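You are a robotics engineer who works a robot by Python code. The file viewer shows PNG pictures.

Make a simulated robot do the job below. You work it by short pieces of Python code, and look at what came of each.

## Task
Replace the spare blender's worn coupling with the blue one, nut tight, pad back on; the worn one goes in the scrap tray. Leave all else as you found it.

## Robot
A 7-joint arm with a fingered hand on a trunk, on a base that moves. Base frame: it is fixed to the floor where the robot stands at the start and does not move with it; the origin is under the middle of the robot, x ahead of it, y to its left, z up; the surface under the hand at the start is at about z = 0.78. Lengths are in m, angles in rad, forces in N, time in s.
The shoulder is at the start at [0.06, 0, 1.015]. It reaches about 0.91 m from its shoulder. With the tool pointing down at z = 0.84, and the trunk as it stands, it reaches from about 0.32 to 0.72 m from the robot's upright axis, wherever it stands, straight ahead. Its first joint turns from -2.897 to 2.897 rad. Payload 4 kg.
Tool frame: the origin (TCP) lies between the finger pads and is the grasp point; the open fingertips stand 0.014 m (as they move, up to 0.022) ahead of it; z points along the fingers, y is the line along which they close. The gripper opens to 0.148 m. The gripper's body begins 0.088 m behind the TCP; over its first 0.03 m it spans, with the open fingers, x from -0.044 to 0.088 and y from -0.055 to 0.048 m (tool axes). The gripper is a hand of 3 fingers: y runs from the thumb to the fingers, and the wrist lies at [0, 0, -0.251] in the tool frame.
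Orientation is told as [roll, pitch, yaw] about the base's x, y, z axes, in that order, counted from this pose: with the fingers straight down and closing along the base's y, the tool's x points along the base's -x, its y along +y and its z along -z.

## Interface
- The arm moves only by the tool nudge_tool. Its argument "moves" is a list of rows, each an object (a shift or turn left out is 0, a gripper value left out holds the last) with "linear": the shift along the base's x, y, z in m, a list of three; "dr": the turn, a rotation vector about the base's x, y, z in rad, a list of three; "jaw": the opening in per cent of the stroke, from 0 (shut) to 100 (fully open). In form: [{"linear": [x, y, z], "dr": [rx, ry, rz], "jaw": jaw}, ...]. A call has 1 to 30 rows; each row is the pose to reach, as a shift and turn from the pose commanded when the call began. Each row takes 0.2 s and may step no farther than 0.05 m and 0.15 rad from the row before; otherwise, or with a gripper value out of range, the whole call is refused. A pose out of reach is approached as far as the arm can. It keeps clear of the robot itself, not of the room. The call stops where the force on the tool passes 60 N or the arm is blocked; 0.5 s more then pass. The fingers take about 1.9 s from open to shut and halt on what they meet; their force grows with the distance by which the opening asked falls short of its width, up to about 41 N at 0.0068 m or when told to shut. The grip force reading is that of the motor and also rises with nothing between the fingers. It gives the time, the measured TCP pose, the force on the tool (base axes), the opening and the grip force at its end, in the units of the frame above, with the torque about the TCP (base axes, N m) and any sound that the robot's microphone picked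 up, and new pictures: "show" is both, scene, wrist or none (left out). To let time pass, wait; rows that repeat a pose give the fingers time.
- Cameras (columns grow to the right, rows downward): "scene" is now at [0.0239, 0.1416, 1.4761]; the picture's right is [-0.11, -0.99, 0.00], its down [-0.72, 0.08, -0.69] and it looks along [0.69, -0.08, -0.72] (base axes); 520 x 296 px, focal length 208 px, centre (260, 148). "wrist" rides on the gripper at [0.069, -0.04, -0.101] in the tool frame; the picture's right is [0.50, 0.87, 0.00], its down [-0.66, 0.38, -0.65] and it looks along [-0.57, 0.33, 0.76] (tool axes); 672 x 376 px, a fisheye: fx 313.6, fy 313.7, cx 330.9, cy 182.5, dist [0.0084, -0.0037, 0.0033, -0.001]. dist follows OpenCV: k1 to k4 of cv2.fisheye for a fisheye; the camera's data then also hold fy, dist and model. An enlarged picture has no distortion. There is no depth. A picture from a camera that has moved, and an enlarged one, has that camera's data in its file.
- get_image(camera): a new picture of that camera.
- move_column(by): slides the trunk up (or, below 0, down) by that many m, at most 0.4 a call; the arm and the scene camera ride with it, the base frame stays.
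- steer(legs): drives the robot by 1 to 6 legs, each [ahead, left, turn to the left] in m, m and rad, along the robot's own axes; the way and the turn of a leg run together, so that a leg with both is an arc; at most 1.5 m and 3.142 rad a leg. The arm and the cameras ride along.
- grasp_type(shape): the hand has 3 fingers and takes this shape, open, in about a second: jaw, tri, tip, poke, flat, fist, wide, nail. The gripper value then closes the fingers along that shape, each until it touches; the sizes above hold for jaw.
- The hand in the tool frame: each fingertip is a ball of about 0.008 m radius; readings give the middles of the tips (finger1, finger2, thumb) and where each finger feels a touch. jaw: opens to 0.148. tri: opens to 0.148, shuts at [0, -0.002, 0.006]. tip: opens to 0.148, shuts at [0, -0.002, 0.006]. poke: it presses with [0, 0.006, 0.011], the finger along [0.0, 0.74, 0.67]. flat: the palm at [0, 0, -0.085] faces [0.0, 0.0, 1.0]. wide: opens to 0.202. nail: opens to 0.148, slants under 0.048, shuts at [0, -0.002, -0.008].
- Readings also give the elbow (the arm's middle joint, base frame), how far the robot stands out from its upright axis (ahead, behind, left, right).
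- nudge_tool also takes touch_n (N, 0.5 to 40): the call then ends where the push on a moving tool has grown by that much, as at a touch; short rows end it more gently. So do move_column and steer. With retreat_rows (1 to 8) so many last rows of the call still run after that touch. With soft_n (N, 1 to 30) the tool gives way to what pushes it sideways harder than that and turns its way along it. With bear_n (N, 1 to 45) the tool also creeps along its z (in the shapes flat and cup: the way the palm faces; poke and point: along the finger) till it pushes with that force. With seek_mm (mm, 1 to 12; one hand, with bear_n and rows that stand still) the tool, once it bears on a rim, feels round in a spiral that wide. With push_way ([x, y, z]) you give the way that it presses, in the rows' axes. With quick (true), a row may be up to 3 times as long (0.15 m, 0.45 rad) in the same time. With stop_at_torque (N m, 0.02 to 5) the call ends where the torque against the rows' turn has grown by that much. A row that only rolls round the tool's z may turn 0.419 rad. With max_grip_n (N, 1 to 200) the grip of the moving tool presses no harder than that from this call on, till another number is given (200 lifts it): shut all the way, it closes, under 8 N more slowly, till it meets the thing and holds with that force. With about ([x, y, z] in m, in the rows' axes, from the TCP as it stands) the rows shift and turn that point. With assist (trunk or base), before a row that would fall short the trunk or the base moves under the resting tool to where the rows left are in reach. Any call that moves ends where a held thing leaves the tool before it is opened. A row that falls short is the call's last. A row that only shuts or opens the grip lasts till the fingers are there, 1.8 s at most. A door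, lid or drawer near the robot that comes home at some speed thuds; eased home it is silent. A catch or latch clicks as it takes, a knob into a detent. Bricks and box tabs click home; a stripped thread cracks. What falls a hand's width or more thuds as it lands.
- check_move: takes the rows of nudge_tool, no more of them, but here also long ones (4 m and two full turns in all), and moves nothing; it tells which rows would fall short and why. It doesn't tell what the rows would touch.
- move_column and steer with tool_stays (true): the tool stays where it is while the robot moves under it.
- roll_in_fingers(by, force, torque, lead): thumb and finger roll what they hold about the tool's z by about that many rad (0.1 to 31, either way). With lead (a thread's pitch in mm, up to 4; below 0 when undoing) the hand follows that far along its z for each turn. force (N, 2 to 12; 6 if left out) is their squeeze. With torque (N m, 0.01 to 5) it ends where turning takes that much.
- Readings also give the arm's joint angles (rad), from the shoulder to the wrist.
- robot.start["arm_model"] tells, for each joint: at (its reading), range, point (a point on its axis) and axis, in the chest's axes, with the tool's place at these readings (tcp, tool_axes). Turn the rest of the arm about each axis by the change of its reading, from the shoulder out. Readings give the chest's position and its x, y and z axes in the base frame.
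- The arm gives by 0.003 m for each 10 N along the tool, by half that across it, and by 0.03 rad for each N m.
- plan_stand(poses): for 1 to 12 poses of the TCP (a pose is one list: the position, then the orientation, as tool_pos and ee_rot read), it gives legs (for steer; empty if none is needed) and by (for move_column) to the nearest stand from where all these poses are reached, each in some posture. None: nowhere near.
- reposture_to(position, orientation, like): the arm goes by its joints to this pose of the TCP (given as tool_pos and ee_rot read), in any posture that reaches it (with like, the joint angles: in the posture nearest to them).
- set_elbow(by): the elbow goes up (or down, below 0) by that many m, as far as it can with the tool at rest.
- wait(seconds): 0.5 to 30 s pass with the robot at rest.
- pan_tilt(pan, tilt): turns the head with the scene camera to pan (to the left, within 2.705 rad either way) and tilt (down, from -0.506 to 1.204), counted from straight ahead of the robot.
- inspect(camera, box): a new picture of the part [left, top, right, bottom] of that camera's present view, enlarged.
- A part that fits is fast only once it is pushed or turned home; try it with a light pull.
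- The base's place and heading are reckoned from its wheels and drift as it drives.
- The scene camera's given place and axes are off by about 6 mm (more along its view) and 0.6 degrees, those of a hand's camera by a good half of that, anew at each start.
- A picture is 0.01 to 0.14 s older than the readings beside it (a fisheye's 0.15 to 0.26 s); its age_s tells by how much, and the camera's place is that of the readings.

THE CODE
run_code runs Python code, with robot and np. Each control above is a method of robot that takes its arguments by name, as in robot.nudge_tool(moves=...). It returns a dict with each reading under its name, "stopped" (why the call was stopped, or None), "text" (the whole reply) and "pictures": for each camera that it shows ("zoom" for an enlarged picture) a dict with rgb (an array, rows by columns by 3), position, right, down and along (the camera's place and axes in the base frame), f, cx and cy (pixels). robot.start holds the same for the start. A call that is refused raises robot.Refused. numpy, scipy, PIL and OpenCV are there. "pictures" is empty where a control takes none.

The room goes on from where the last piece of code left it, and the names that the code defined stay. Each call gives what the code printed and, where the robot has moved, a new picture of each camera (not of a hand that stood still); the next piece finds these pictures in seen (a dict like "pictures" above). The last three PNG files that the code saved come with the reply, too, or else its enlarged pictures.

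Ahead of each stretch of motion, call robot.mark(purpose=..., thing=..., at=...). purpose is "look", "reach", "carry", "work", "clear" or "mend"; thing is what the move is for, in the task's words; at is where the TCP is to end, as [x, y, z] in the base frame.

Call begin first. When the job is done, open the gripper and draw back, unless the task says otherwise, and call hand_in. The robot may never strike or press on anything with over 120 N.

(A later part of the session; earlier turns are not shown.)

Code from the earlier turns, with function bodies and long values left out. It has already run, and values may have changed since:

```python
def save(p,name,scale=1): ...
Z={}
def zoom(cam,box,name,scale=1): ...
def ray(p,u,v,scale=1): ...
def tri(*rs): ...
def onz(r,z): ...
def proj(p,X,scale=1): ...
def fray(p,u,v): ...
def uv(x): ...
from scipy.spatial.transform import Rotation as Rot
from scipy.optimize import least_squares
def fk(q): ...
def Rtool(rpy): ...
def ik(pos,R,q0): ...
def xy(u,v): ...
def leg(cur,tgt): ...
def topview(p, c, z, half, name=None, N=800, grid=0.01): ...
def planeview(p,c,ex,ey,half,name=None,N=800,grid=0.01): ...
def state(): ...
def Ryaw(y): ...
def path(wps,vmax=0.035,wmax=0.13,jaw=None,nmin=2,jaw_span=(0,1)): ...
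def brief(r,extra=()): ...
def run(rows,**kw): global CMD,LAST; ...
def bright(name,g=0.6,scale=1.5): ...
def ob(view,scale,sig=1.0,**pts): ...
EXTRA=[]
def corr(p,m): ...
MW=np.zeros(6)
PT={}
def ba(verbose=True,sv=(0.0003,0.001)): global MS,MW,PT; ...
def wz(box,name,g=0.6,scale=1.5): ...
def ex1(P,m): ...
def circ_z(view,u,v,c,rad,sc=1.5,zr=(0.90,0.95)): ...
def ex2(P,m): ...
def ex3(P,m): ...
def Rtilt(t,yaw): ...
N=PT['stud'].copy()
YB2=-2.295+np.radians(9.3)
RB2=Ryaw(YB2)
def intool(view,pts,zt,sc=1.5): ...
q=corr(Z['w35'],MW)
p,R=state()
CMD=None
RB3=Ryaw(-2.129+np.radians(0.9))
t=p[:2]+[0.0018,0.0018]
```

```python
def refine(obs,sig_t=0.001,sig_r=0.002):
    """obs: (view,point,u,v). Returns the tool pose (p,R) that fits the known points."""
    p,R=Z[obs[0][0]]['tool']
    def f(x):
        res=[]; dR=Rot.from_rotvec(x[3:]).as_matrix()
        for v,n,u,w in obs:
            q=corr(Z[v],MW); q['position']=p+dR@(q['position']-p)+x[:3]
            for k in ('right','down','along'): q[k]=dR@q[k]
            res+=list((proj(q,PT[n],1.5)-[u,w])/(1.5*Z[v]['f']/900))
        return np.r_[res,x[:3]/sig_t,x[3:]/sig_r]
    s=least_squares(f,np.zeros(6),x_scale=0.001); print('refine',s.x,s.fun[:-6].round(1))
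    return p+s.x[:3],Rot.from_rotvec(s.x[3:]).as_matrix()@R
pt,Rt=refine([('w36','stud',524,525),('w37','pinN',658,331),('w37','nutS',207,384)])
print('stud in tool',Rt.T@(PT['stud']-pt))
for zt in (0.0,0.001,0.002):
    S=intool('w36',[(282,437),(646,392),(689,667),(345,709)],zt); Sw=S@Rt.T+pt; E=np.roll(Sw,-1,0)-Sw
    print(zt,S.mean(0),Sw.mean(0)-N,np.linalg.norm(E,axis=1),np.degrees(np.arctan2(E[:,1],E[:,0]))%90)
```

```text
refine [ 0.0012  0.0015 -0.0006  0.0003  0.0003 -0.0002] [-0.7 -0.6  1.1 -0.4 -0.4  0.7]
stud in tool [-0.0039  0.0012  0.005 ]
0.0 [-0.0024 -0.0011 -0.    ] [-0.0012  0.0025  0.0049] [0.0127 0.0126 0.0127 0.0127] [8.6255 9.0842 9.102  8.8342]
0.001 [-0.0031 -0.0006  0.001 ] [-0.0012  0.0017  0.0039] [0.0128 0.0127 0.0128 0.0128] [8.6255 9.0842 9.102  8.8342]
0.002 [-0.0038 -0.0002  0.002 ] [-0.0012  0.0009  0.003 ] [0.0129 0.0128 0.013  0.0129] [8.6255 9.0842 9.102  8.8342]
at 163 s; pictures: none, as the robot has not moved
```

```python
for k,v in Z.items():
    if 'tool' in v:
        p,R=v['tool']; print(k,R.T@(v['position']-p),R.T@v['right'],R.T@v['along'],round(v['f'],1),v['cx'],v['cy'])
q=corr(Z['w36'],MW)
for a in [(282,437),(646,392),(689,667),(345,709)]:
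    o,d=ray(Z['w36'],*a,1.5); print(proj(Z['w37'],o+d,1.5),proj(Z['w34'],Z['w34']['position']+Z['w34']['tool'][1]@Z['w36']['tool'][1].T@d,1.5))
```

```text
w1 [ 0.0718 -0.04   -0.1001] [ 0.5017  0.865  -0.0013] [-0.5656  0.3292  0.7561] 2158.0 -131.3 23.0
w2 [ 0.0718 -0.04   -0.1001] [ 0.5017  0.865  -0.0013] [-0.5656  0.3292  0.7561] 1971.3 171.6 -212.0
w5 [ 0.0718 -0.04   -0.1001] [ 0.5017  0.865  -0.0012] [-0.5656  0.3292  0.7561] 2465.8 -511.3 101.8
w6 [ 0.0718 -0.04   -0.1001] [ 0.5017  0.865  -0.0012] [-0.5656  0.3292  0.7561] 2506.8 117.4 171.2
w10 [ 0.0698 -0.0428 -0.0993] [ 0.5002  0.8659 -0.0002] [-0.5667  0.3276  0.756 ] 1135.2 504.0 479.3
w11 [ 0.0698 -0.0428 -0.0993] [ 0.5002  0.8659 -0.0002] [-0.5667  0.3276  0.756 ] 2506.8 -797.6 606.9
w12 [ 0.0698 -0.0428 -0.0993] [ 0.5002  0.8659 -0.0002] [-0.5667  0.3276  0.756 ] 2506.8 715.5 606.3
w14 [ 0.0666 -0.0388 -0.1017] [0.5009 0.8655 0.0023] [-0.5666  0.326   0.7569] 994.1 339.2 632.5
w15 [ 0.0666 -0.0388 -0.1017] [0.5009 0.8655 0.0023] [-0.5666  0.326   0.7569] 556.4 318.3 502.0
w16 [ 0.0662 -0.0395 -0.1003] [0.5015 0.8651 0.0011] [-0.5655  0.3268  0.7572] 807.4 354.0 379.7
w17 [ 0.0662 -0.0395 -0.1003] [0.5015 0.8651 0.0011] [-0.5655  0.3268  0.7572] 1769.5 248.1 -220.7
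w18 [ 0.0662 -0.0395 -0.1003] [0.5015 0.8651 0.0011] [-0.5655  0.3268  0.7572] 627.0 837.7 550.0
w19 [ 0.0672 -0.0377 -0.102 ] [0.501  0.8654 0.0008] [-0.5665  0.3272  0.7564] 807.4 354.0 379.7
w20 [ 0.0684 -0.04   -0.1016] [0.4999 0.8661 0.0008] [-0.5662  0.3261  0.757 ] 787.1 354.3 424.3
w21 [ 0.0663 -0.0399 -0.1002] [0.4991 0.8665 0.0001] [-0.5649  0.3252  0.7584] 787.1 354.3 424.3
w22 [ 0.0668 -0.0396 -0.1007] [0.5001 0.866  0.0005] [-0.5661  0.3264  0.757 ] 351.0 -80.9 752.6
w23 [ 0.0668 -0.0396 -0.1007] [0.5001 0.866  0.0005] [-0.5661  0.3264  0.757 ] 734.8 354.4 571.0
w24 [ 0.067  -0.0405 -0.1027] [0.4975 0.8675 0.0013] [-0.5685  0.325   0.7557] 852.7 322.1 486.1
w25 [ 0.0674 -0.039  -0.0983] [0.4973 0.8675 0.0018] [-0.5685  0.3243  0.756 ] 878.1 322.3 407.7
w26 [ 0.0661 -0.0398 -0.0997] [0.4976 0.8675 0.0013] [-0.5682  0.3247  0.7562] 878.1 322.3 407.7
w27 [ 0.0706 -0.0409 -0.1014] [0.5024 0.8647 0.0027] [-0.5656  0.3262  0.7575] 878.1 322.3 407.7
w28 [ 0.0676 -0.0417 -0.1007] [ 0.5019  0.8649 -0.0026] [-0.5647  0.3301  0.7563] 797.1 323.4 312.5
w29 [ 0.0687 -0.0401 -0.1003] [ 0.4987  0.8668 -0.0002] [-0.565   0.3254  0.7583] 1399.2 315.5 614.0
w30 [ 0.0687 -0.0401 -0.1003] [ 0.4987  0.8668 -0.0002] [-0.565   0.3254  0.7583] 625.7 324.4 470.3
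w31 [ 0.0672 -0.0391 -0.1004] [0.4993 0.8664 0.0003] [-0.5666  0.3264  0.7565] 878.1 322.3 407.7
w32 [ 0.0658 -0.0404 -0.1008] [0.5011 0.8654 0.0007] [-0.5647  0.3263  0.758 ] 1399.2 315.5 614.0
w33 [ 0.0658 -0.0414 -0.1005] [ 0.5001  0.866  -0.0015] [-0.5662  0.3282  0.7562] 1432.5 315.3 470.6
w34 [ 0.0688 -0.0404 -0.1031] [0.4981 0.8671 0.0008] [-0.5668  0.3249  0.7572] 1432.5 315.3 470.6
w35 [ 0.0688 -0.0404 -0.1031] [0.4981 0.8671 0.0008] [-0.5668  0.3249  0.7572] 665.8 455.0 496.9
w36 [ 0.0657 -0.0402 -0.1017] [0.5009 0.8654 0.003 ] [-0.5672  0.3258  0.7564] 2506.8 277.6 454.6
w37 [ 0.0657 -0.0402 -0.1017] [0.5009 0.8654 0.003 ] [-0.5672  0.3258  0.7564] 665.8 455.0 496.9
[647.0589 680.4554] [396.934  568.7645]
[743.7291 668.4976] [604.8017 542.2236]
[755.1434 741.53  ] [629.9909 699.2515]
[663.7847 752.6912] [433.5242 724.0306]
at 163 s; pictures: none, as the robot has not moved
```

```python
cr=np.array([0.5,0.866,0]); ca=np.array([-0.5665,0.327,0.7565]); cr/=np.linalg.norm(cr); ca-=cr*(ca@cr); ca/=np.linalg.norm(ca); CA=np.array([cr,np.cross(ca,cr),ca]).T; CP=np.array([0.069,-0.04,-0.101])
def camtool(v):
    A=np.array([v['right'],v['down'],v['along']]).T; R=Rot.from_matrix(A@CA.T).as_matrix(); return np.array(v['position'])-R@CP,R
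for k,v in Z.items():
    if 'tool' in v: v['read']=v['tool']; v['tool']=camtool(v)
def wz(box,name,g=0.6,scale=1.5):
    r=robot.inspect(camera='wrist',box=box); Z[name]=r['pictures']['zoom']; Z[name]['read']=state(); Z[name]['tool']=camtool(Z[name]); bright(name,g,scale)
ob('w35',1.5,pinN=(660,266),nutS=(250,324)); ob('w37',1.5,pinN=(658,331),nutS=(207,384)); ob('w36',1.5,stud=(524,525),sig=2)
def ex4(P,m):
    p,R=Z['w31']['tool']; out=list(((R.T@(P['stud']-p))[:2]-[0.0006,0.0003])/0.0005)
    p,R=Z['w28']['tool']; out+=list(((R.T@(P['nutS']-p))[:2]-[0.0,0.0015])/0.0006)
    return out
EXTRA[:]=[ex1,ex2,ex3,ex4]
ba(sv=(0.001,0.002))
N=PT['stud'].copy()
pt,Rt=refine([('w36','stud',524,525),('w37','pinN',658,331),('w37','nutS',207,384)],sig_t=0.002)
print('stud in tool',Rt.T@(PT['stud']-pt))
for zt in (0.0,0.001,0.002,0.003):
    S=intool('w36',[(282,437),(646,392),(689,667),(345,709)],zt); Sw=S@Rt.T+pt; E=np.roll(Sw,-1,0)-Sw
    print(zt,S.mean(0),Sw.mean(0)-N,np.linalg.norm(E,axis=1),np.degrees(np.arctan2(E[:,1],E[:,0]))%90)
for zt in (0.0,0.001,0.002,0.003):
    S=intool('w31',[(446,523),(571,501),(592,598),(474,617)],zt); E=np.roll(S,-1,0)-S
    print('worn',zt,S.mean(0),np.linalg.norm(E,axis=1))
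d=PT['pinN']-PT['pinF']; print(np.degrees(np.arctan2(d[1],d[0]))%90)
```

```text
res s11 b4 [-1.7203 -0.0292]
  res w5 cNRb [-1.5456  1.4917]
  res w30 pinF [0.2803 1.6489]
cost 55.93595586938414 MW [-0.0028 -0.0018 -0.0039 -0.0005  0.0028 -0.0062] sd [0.0005 0.0006 0.0007 0.0021 0.0021 0.0021] 
MS [ 0.0014 -0.002  -0.0063 -0.0001  0.0044 -0.0038] drift [-0.0049 -0.0039 -0.013 ]
b1 [0.8282 0.2399 0.8005] [0.0008 0.0009 0.0012]
b2 [0.8409 0.2395 0.8005] [0.0008 0.0009 0.0012]
b3 [0.8413 0.2518 0.8003] [0.0008 0.0009 0.0012]
b4 [0.8286 0.2523 0.8003] [0.0008 0.0008 0.0012]
cFL [0.6246 0.0648 0.9198] [0.0004 0.0004 0.0006]
cFR [0.5066 0.0492 0.9198] [0.0004 0.0004 0.0006]
cNL [0.6078 0.1935 0.9197] [0.0004 0.0003 0.0006]
cNLb [0.6078 0.1935 0.9111] [0.0004 0.0004 0.0005]
cNR [0.4891 0.1776 0.9199] [0.0003 0.0003 0.0005]
cNRb [0.4888 0.1777 0.91  ] [0.0003 0.0003 0.0005]
nut [0.5571 0.1212 0.9431] [0.0002 0.0002 0.0005]
nut2 [0.5571 0.1212 0.9444] [0.0002 0.0002 0.0006]
nutS [0.4964 0.1623 0.9281] [0.0003 0.0003 0.0006]
pinF [0.5631 0.0757 0.9248] [0.0002 0.0002 0.0005]
pinN [0.5509 0.1668 0.9247] [0.0002 0.0002 0.0005]
stud [0.5571 0.1212 0.9392] [0.0002 0.0002 0.0006]
refine [ 0.0005  0.0014 -0.0004  0.0001  0.0001 -0.0001] [-0.6 -0.1  0.7 -0.4 -0.1  0.5]
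stud in tool [-0.0015  0.0023  0.0057]
0.0 [ 0.0005 -0.0003  0.    ] [-0.0012  0.0032  0.0056] [0.0125 0.0124 0.0126 0.0125] [8.1589 8.735  8.6165 8.488 ]
0.001 [-0.0002  0.0001  0.001 ] [-0.0012  0.0023  0.0047] [0.0127 0.0126 0.0127 0.0127] [8.1589 8.735  8.6165 8.488 ]
0.002 [-0.0009  0.0005  0.002 ] [-0.0012  0.0015  0.0037] [0.0128 0.0127 0.0128 0.0128] [8.1589 8.735  8.6165 8.488 ]
0.003 [-0.0015  0.0009  0.003 ] [-0.0012  0.0007  0.0027] [0.0129 0.0128 0.0129 0.0129] [8.1589 8.735  8.6165 8.488 ]
worn 0.0 [ 0.0018  0.0002 -0.    ] [0.0124 0.0125 0.0124 0.0125]
worn 0.001 [0.0011 0.0006 0.001 ] [0.0125 0.0126 0.0125 0.0126]
worn 0.002 [0.0004 0.0011 0.002 ] [0.0126 0.0128 0.0126 0.0127]
worn 0.003 [-0.0003  0.0015  0.003 ] [0.0127 0.0129 0.0127 0.0128]
7.610829866701678
at 163 s; pictures: none, as the robot has not moved
```

```python
def rel(rows,**kw):
    global CMD
    CMD=None
    out=[]
    for x in rows:
        d={'linear':[float(a) for a in x[:3]]}
        if len(x)>3 and x[3] is not None: d['dr']=[float(a) for a in x[3]]
        if len(x)>4 and x[4] is not None: d['jaw']=float(x[4])
        out.append(d)
    r=run(out,**kw); CMD=None; return r
dr=[0,0,-0.010]
r=rel([(0.0008,-0.0014,-0.002,dr),(0.0012,-0.0021,-0.0045,dr)])
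wz([300,130,376,206],'w38',0.55)
wz([160,10,420,240],'w39',0.6)
```

```text
time_s 164.1
stopped None
tool_pos [0.56, 0.1215, 0.9407]
ee_rot [0.005, -0.004, -2.123]
wrist_force [-0.3, -0.3, -0.3]
moment [0.0, 0.01, 0.0]
grip_width 0.0337
grasp_force 18.1
fingertips [[0.0215, 0.0112, 0.0056], [-0.0213, 0.012, 0.0051], [-0.0006, -0.0231, 0.0052]]
joint angles [0.176, 0.398, 0.044, 1.663, -0.017, 1.075, -0.932]
touch [[0.0161, 0.009, 0.0062], [-0.0172, 0.0095, 0.005], [0.0013, -0.0178, 0.0045]]
joints allow a turn about the tool's z of [4.712, -2.793]
at 164 s; pictures: scene, wrist, w38.png, w39.png
```

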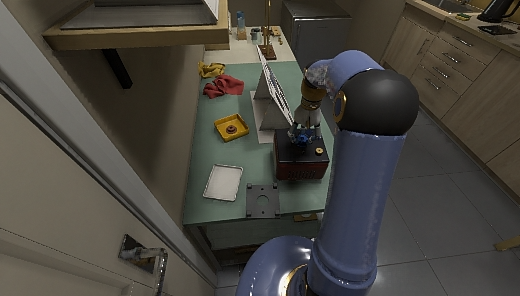

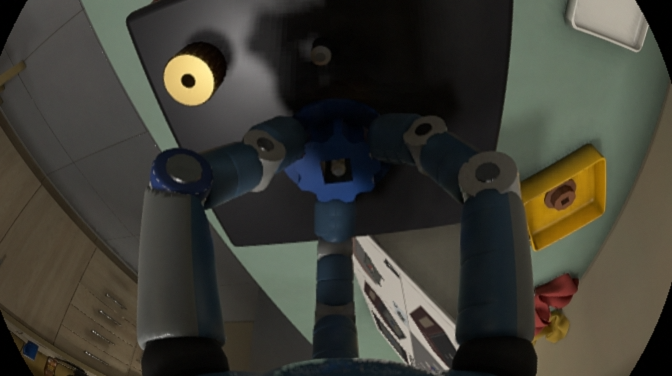

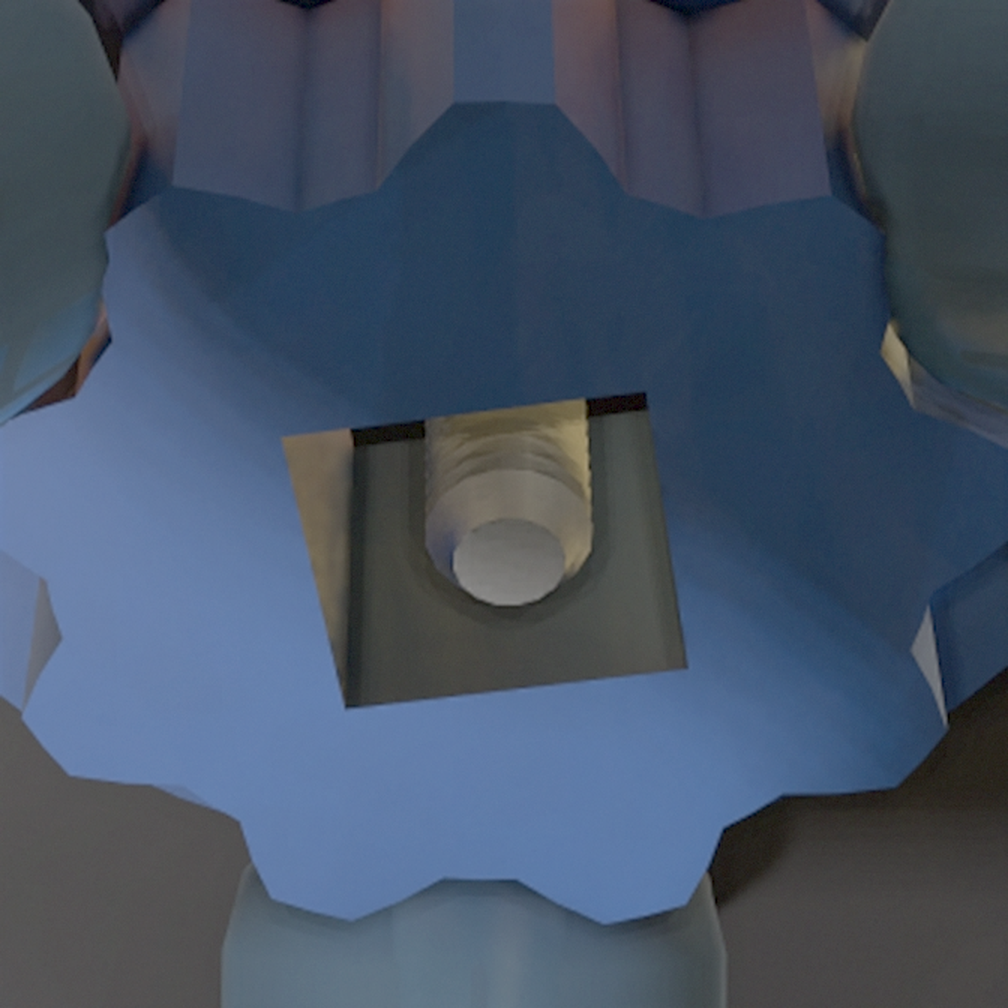

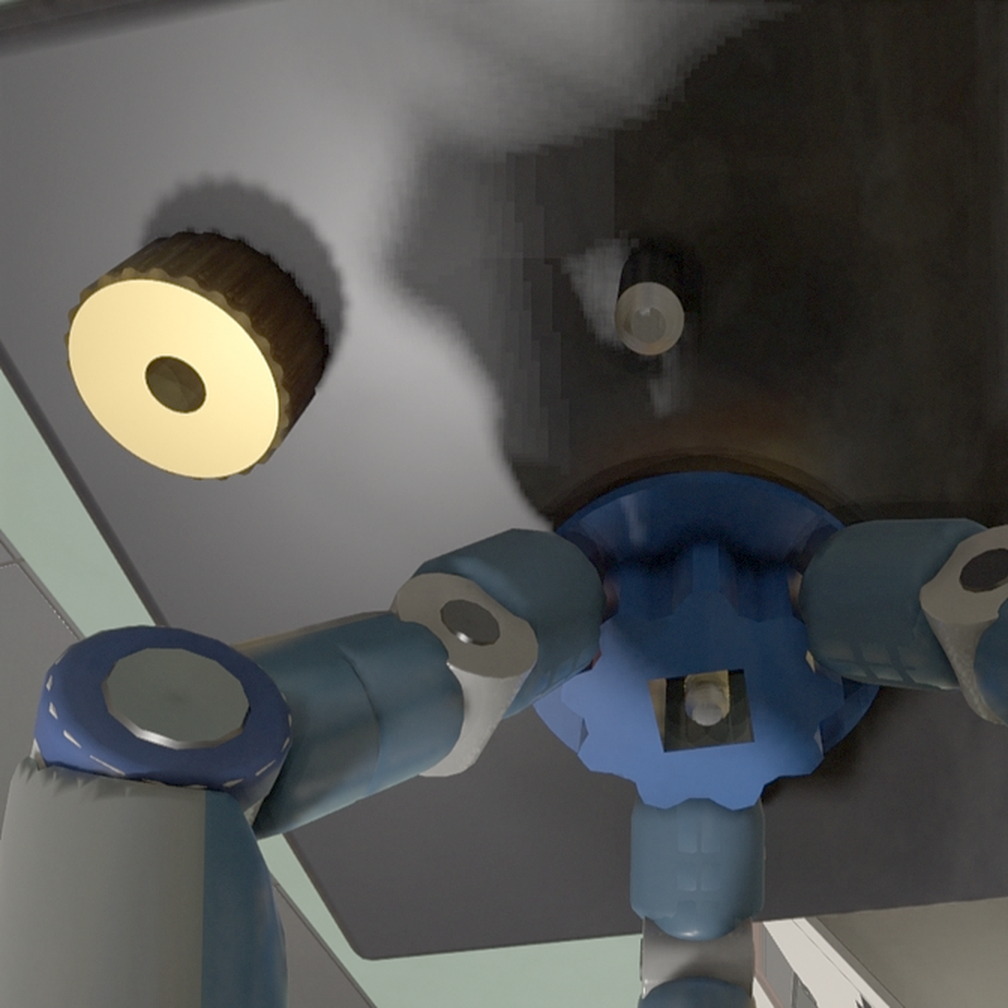

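```python
pt,Rt=refine([('w38','stud',509,562),('w39','pinN',649,323),('w39','nutS',176,384)],sig_t=0.002)
print('stud in tool',Rt.T@(PT['stud']-pt),pt)
for zt in (0.0005,0.0012,0.002):
    S=intool('w38',[(282,437),(646,392),(689,667),(345,709)],zt); Sw=S@Rt.T+pt; E=np.roll(Sw,-1,0)-Sw
    print(zt,S.mean(0),Sw.mean(0)-N,np.degrees(np.arctan2(E[:,1],E[:,0]))%90)
```

```text
refine [-0.0009  0.0004 -0.0008  0.0001  0.0003  0.0006] [ 0.2 -0.3 -0.1  0.1 -0.1  0.2]
stud in tool [0.0005 0.0005 0.0002] [0.5564 0.121  0.9394]
0.0005 [ 0.0002 -0.0001  0.0005] [-0.0007  0.     -0.0003] [7.6321 8.2132 8.0893 7.9662]
0.0012 [-0.0003  0.0002  0.0012] [-0.0007 -0.0005 -0.001 ] [7.6321 8.2132 8.0893 7.9662]
0.002 [-0.0009  0.0005  0.002 ] [-0.0007 -0.0012 -0.0018] [7.6321 8.2132 8.0893 7.9662]
at 164 s; pictures: none, as the robot has not moved
```

```python
robot.mark(purpose="work",thing="the blue coupling",at=[float(N[0]),float(N[1]),0.927])
r=rel([(0.0006,0.0003,-z) for z in (0.0008,0.002,0.0035,0.005,0.007,0.009,0.011,0.0125,0.014,0.0155)],touch_n=6)
wz([265,85,405,225],'w40',0.55)
wz([160,10,420,240],'w41',0.6)
```

```text
time_s 166.8
stopped stopped in row 10: the force on the tool changed by as much as was asked; the commanded pose now lies on the row's line, as far along as the tool got
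tool_pos [0.5582, 0.1228, 0.9272]
ee_rot [0.005, -0.004, -2.123]
wrist_force [-0.8, 0.7, 1.2]
moment [-0.04, 0.04, -0.02]
grip_width 0.0341
grasp_force 17.7
fingertips [[0.0215, 0.0112, 0.0056], [-0.0213, 0.012, 0.0051], [-0.0006, -0.0231, 0.0052]]
joint angles [0.173, 0.41, 0.044, 1.688, -0.019, 1.038, -0.927]
touch [[0.016, 0.0085, 0.005], [-0.0172, 0.0099, 0.0059], [0.0001, -0.018, 0.0051]]
joints allow a turn about the tool's z of [4.712, -2.793]
stopped in row 10 the force on the tool changed by as much as was asked; the commanded pose now lies on the row's line, as far along as the tool got
at 167 s; pictures: scene, wrist, w40.png, w41.png
```

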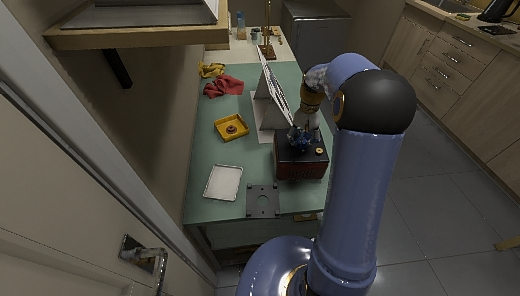

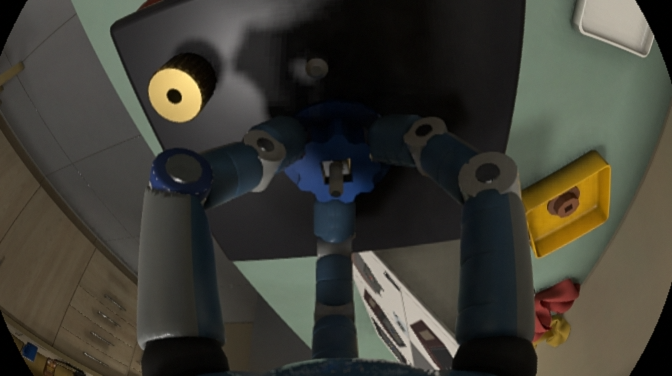

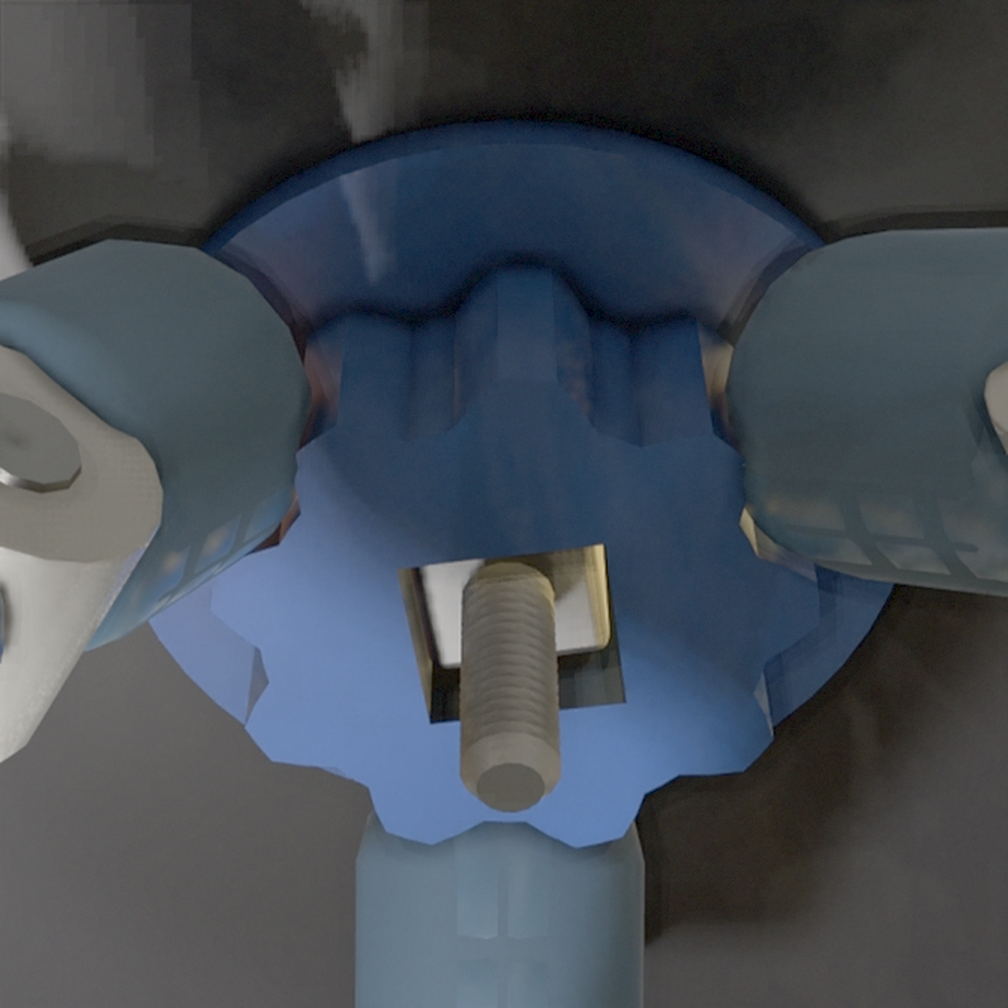

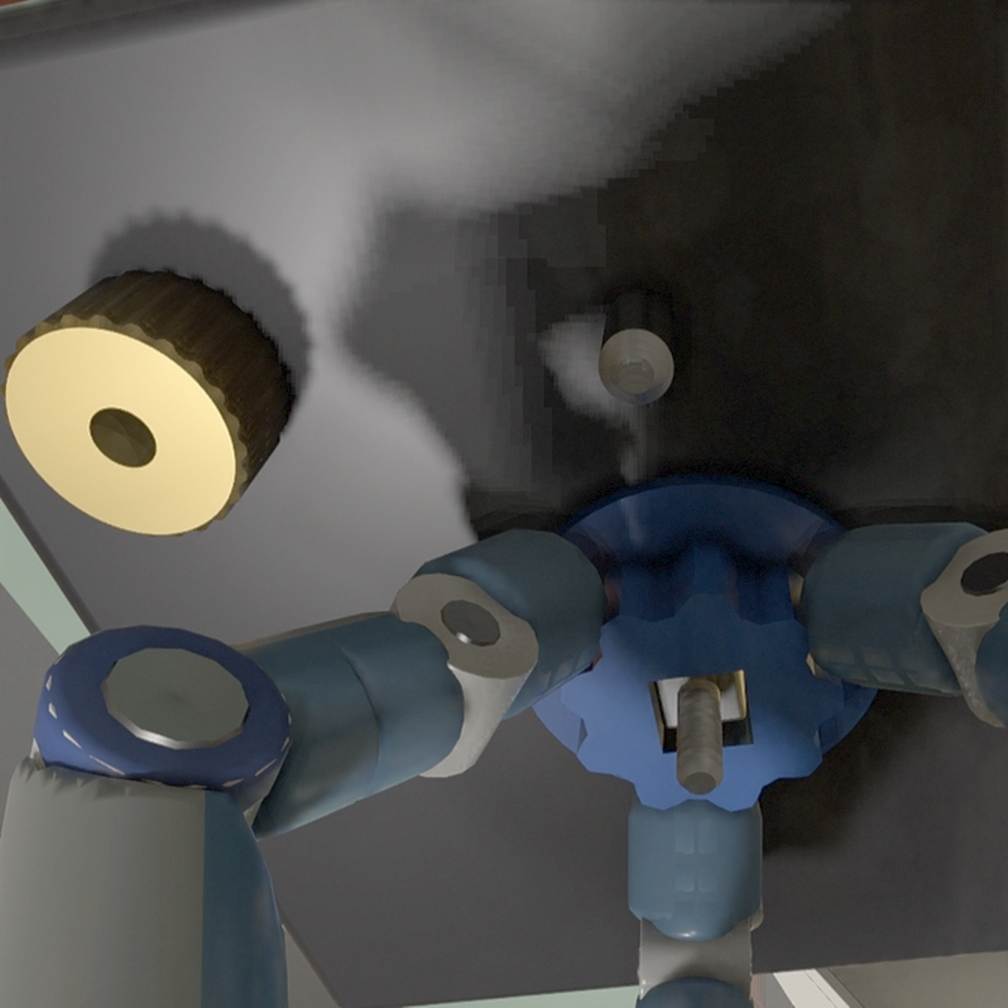

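```python
pt,Rt=refine([('w40','stud',511,787),('w41','pinN',634,374),('w41','nutS',123,437)],sig_t=0.002); print(pt,'blue top z',pt[2]-0.0012)
robot.mark(purpose="clear",thing="the blue coupling",at=[float(N[0]),float(N[1]),0.962])
r=rel([(0,0,0,None,27),(0,0,0.001,None,32),(0,0,0.01,None,33),(0,0,0.028,None,33)])
NSr=np.array([0.4964,0.1630])
robot.mark(purpose="reach",thing="the nut",at=[0.4964,0.163,0.928])
RN3=Ryaw(-1.4)
r=run(path([(np.r_[N[:2]+(NSr-N[:2])*0.15,0.968],Ryaw(-1.95)),(np.r_[NSr,0.955],RN3)],vmax=0.02,jaw=(33,27)))
wz([245,70,445,270],'w42',0.6)
```

```text
refine [-0.0005  0.0002  0.0006  0.0003  0.0012  0.0021] [-0.4 -0.4  0.5 -1.1 -0.2  1.5]
[0.5576 0.122  0.927 ] blue top z 0.925803167053791
time_s 168.5
stopped None
tool_pos [0.5589, 0.1226, 0.9566]
ee_rot [0.005, -0.004, -2.125]
wrist_force [0.0, 0.0, 0.0]
moment [0.0, -0.03, 0.02]
grip_width 0.0491
grasp_force 0.1
fingertips [[0.0281, 0.016, 0.0064], [-0.0281, 0.0157, 0.006], [0.0002, -0.0328, 0.0047]]
joint angles [0.176, 0.377, 0.045, 1.644, -0.016, 1.115, -0.93]
joints allow a turn about the tool's z of [4.712, -2.269]
time_s 170.4
stopped None
tool_pos [0.4979, 0.1613, 0.9538]
ee_rot [0.0, -0.001, -1.399]
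wrist_force [-0.1, -0.2, 0.5]
moment [-0.03, 0.01, 0.02]
grip_width 0.0392
grasp_force 0.1
fingertips [[0.0227, 0.0125, 0.0042], [-0.0213, 0.0124, 0.005], [0.0001, -0.0267, 0.0054]]
joint angles [0.386, 0.276, 0.127, 1.803, -0.038, 1.065, -1.77]
joints allow a turn about the tool's z of [5.76, -1.396]
at 170 s; pictures: scene, wrist, w42.png
```

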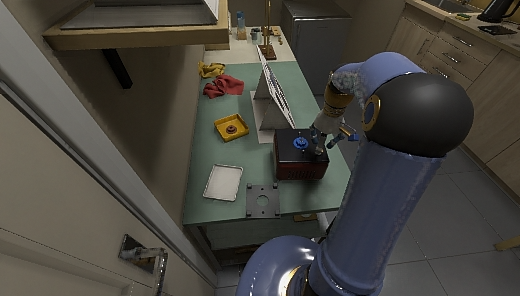

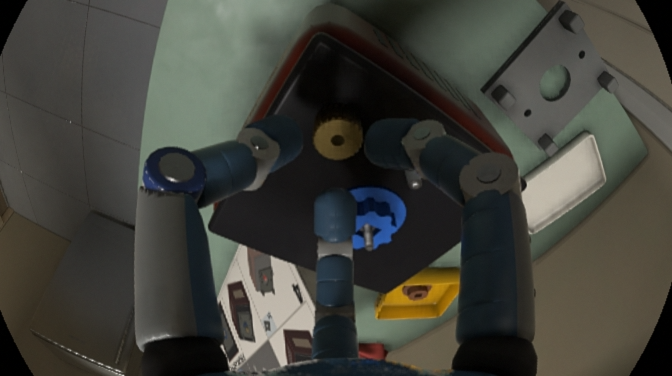

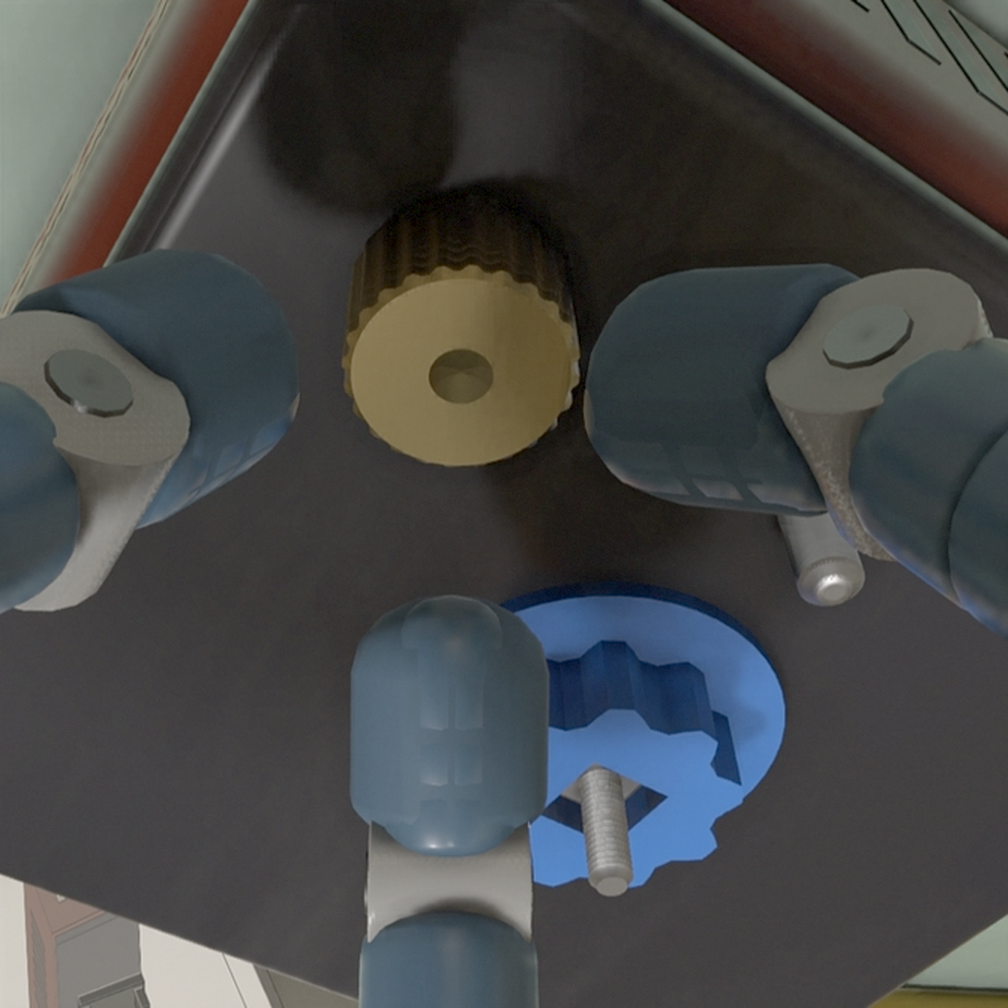

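```python
pt,Rt=refine([('w42','stud',612,886),('w42','pinN',833,588),('w42','nutS',461,376)],sig_t=0.002); print(pt)
d=np.r_[PT['nutS'][:2],0.9272]-pt; print(d)
r=rel([(d[0]*0.6,d[1]*0.6,d[2]*0.25),(d[0],d[1],d[2]*0.6),(d[0],d[1],d[2]*0.88),(d[0],d[1],d[2]),(d[0],d[1],d[2],None,20),(d[0],d[1],d[2],None,0)],max_grip_n=12)
wz([245,70,445,270],'w43',0.6)
```

```text
refine [ 0.0005  0.0001 -0.0014  0.      0.0004 -0.0006] [-1.1  0.4  0.3 -1.1  0.6  0.6]
[0.4963 0.161  0.9515]
[ 0.0001  0.0012 -0.0243]
time_s 173.2
stopped None
tool_pos [0.4974, 0.1631, 0.9285]
ee_rot [-0.001, 0.001, -1.4]
wrist_force [-0.1, 0.1, -0.2]
moment [-0.01, 0.0, 0.0]
grip_width 0.0219
grasp_force 11.7
fingertips [[0.0151, 0.0093, 0.0053], [-0.0151, 0.0096, 0.0046], [-0.0007, -0.0166, 0.0047]]
joint angles [0.382, 0.304, 0.126, 1.847, -0.044, 0.995, -1.763]
mean force [0.12, -0.23, 0.16]
touch [[0.0115, 0.0063, 0.0046], [-0.011, 0.0059, 0.005], [0.0002, -0.0114, 0.0051]]
joints allow a turn about the tool's z of [5.76, -1.396]
at 173 s; pictures: scene, wrist, w43.png
```

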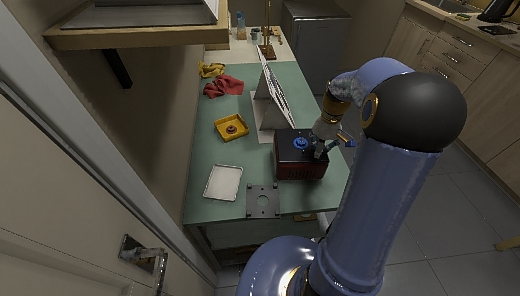

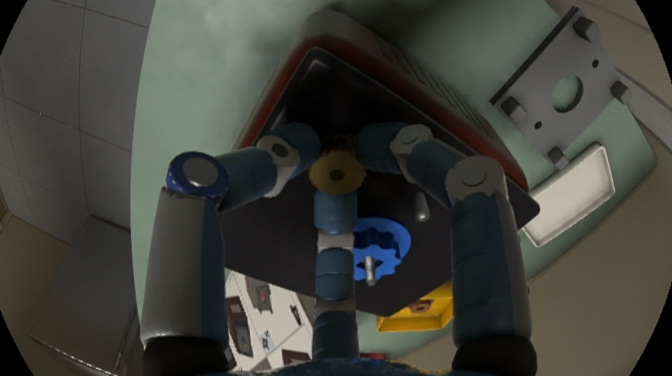

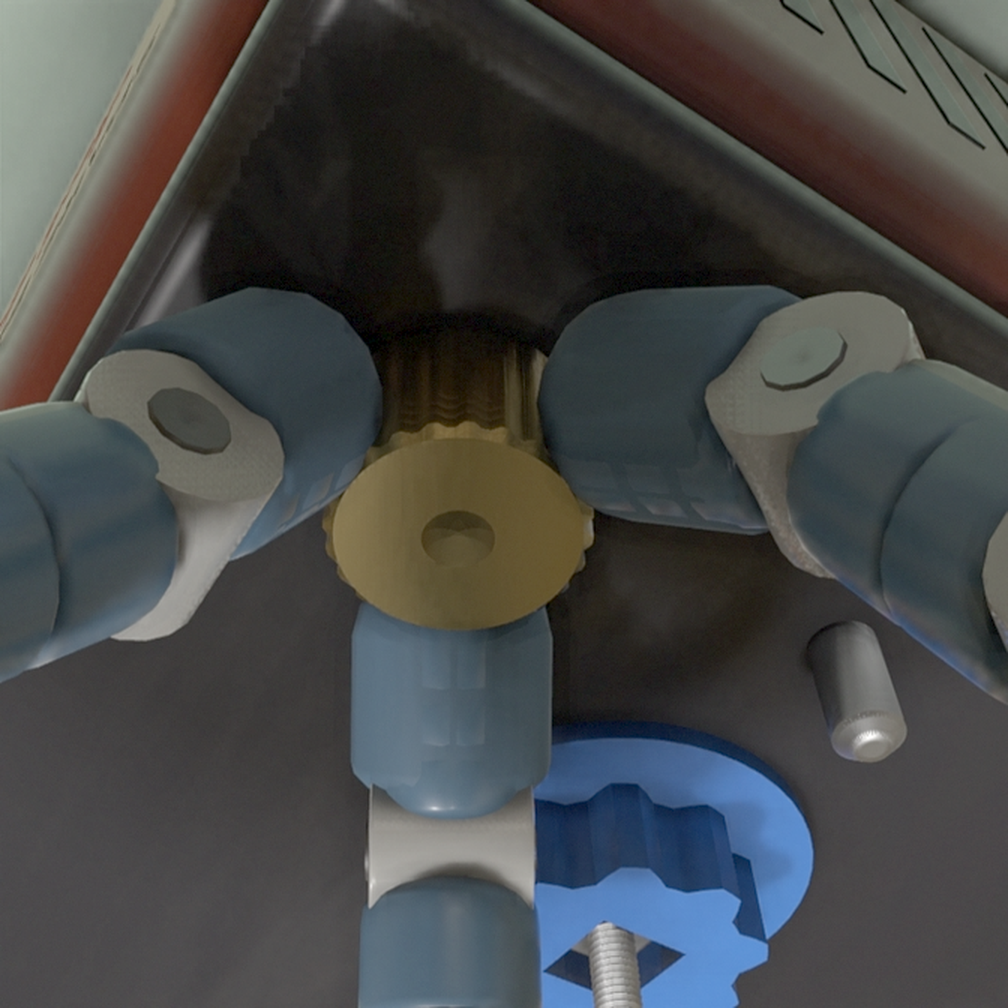

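```python
robot.mark(purpose="carry",thing="the nut",at=[float(N[0]),float(N[1]),0.948])
p,R=state(); CMD=None; D=N[:2]-PT['nutS'][:2]
r=run(path([(p+[0.002,-0.001,0.022],R),(p+np.r_[D*0.45,0.04],R),(p+np.r_[D*0.95,0.038],R),(p+np.r_[D,0.031],R)],vmax=0.016))
wz([215,20,465,270],'w44',0.6)
wz([285,100,385,210],'w45',0.6)
```

```text
time_s 175.2
stopped None
tool_pos [0.5575, 0.1232, 0.9594]
ee_rot [-0.001, 0.001, -1.4]
wrist_force [-0.4, -0.7, -0.5]
moment [0.01, 0.0, 0.03]
grip_width 0.0218
grasp_force 12.2
fingertips [[0.0151, 0.0093, 0.0053], [-0.0151, 0.0096, 0.0046], [-0.0007, -0.0166, 0.0047]]
joint angles [0.267, 0.38, 0.164, 1.632, -0.066, 1.136, -1.613]
touch [[0.0109, 0.0052, 0.0048], [-0.012, 0.0053, 0.0049], [-0.0007, -0.0114, 0.0049]]
joints allow a turn about the tool's z of [5.411, -2.094]
at 175 s; pictures: scene, wrist, w44.png, w45.png
```

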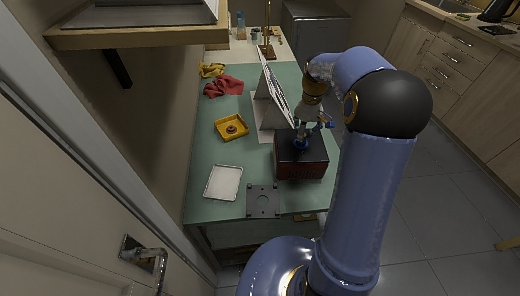

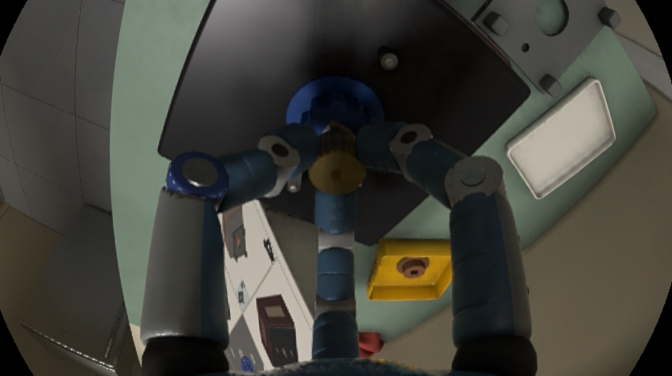

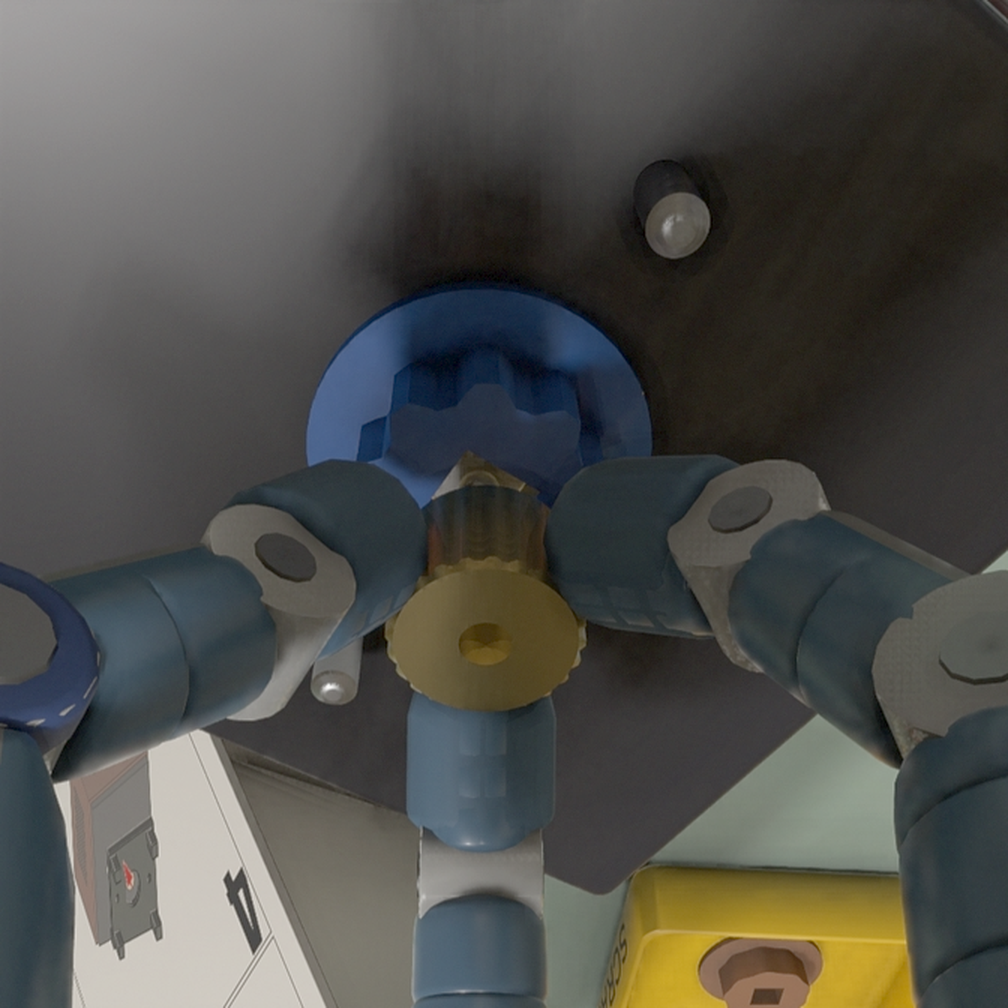

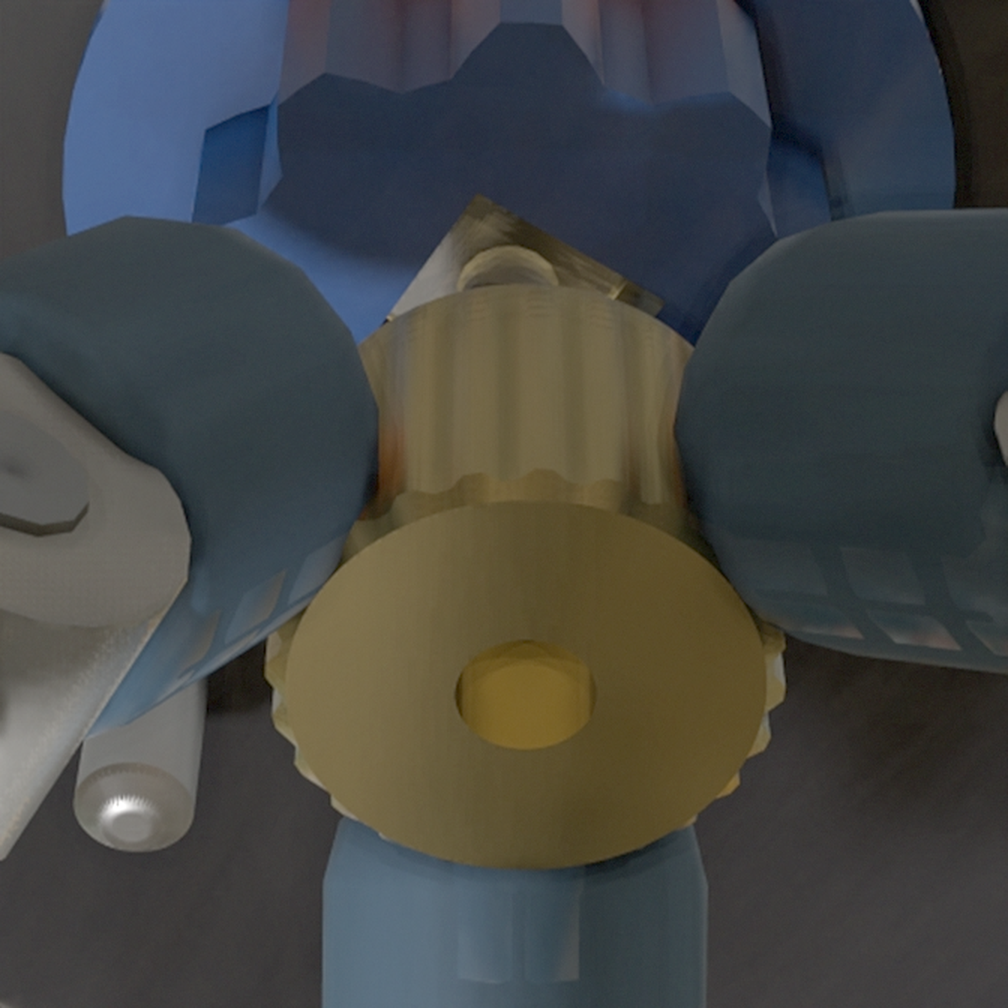

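```python
p43,R43=refine([('w43','pinN',872,745),('w43','nutS',458,539)],sig_t=0.002); print('nut in tool at grasp',R43.T@(PT['nutS']-p43))
pt,Rt=refine([('w44','pinN',678,232),('w45','pinF',131,822)],sig_t=0.002); print(pt)
q=corr(Z['w19'],MW); print('nut top dia (w19)',np.linalg.norm(onz(ray(q,431,612,1.5),0.9431)-onz(ray(q,668,612,1.5),0.9431)))
for zt in (-0.002,-0.001,0,0.001):
    S=intool('w45',[(526,695),(286,680),(766,680)],zt); print(zt,S[0],np.linalg.norm(S[1]-S[2]),Rt@S[0]+pt-N)
```

```text
refine [-0.0001 -0.0004 -0.     -0.     -0.0006 -0.0009] [-0.4  0.7  0.3 -0.6]
nut in tool at grasp [-0.0006  0.0006 -0.0005]
refine [-0.001   0.0001  0.0004  0.0001  0.0001 -0.0005] [ 0.2  0.1 -0.3 -0.1]
[0.5558 0.1232 0.96  ]
nut top dia (w19) 0.022856997004273783
-0.002 [ 0.0005 -0.0001 -0.002 ] 0.022336812641869624 [-0.0015  0.0025  0.0228]
-0.001 [-0.0002  0.0004 -0.001 ] 0.022558425678658834 [-0.0009  0.0019  0.0218]
0 [-0.0009  0.0008  0.    ] 0.02278003871544803 [-0.0004  0.0013  0.0208]
0.001 [-0.0016  0.0013  0.001 ] 0.023001651752237225 [0.0002 0.0006 0.0198]
at 175 s; pictures: none, as the robot has not moved
```

```python
r=rel([(0.0007,-0.0016,-z) for z in (0.001,0.0025,0.004,0.0055,0.007,0.009,0.011,0.013,0.015,0.017)],touch_n=3)
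wz([215,20,465,270],'w46',0.6)
wz([285,100,385,210],'w47',0.6)
```

```text
time_s 177.7
stopped stopped in row 10: the force on the tool changed by as much as was asked; the commanded pose now lies on the row's line, as far along as the tool got
tool_pos [0.5588, 0.1235, 0.9465]
ee_rot [-0.001, 0.001, -1.4]
wrist_force [-0.6, 0.8, 1.5]
moment [0.04, 0.06, 0.01]
grip_width 0.0218
grasp_force 12.2
fingertips [[0.0151, 0.0093, 0.0053], [-0.0151, 0.0096, 0.0046], [-0.0007, -0.0166, 0.0047]]
joint angles [0.267, 0.396, 0.162, 1.649, -0.07, 1.103, -1.609]
touch [[0.0102, 0.0047, 0.0054], [-0.0113, 0.0055, 0.0048], [-0.0001, -0.0124, 0.0056]]
joints allow a turn about the tool's z of [5.411, -2.094]
stopped in row 10 the force on the tool changed by as much as was asked; the commanded pose now lies on the row's line, as far along as the tool got
at 178 s; pictures: scene, wrist, w46.png, w47.png
```

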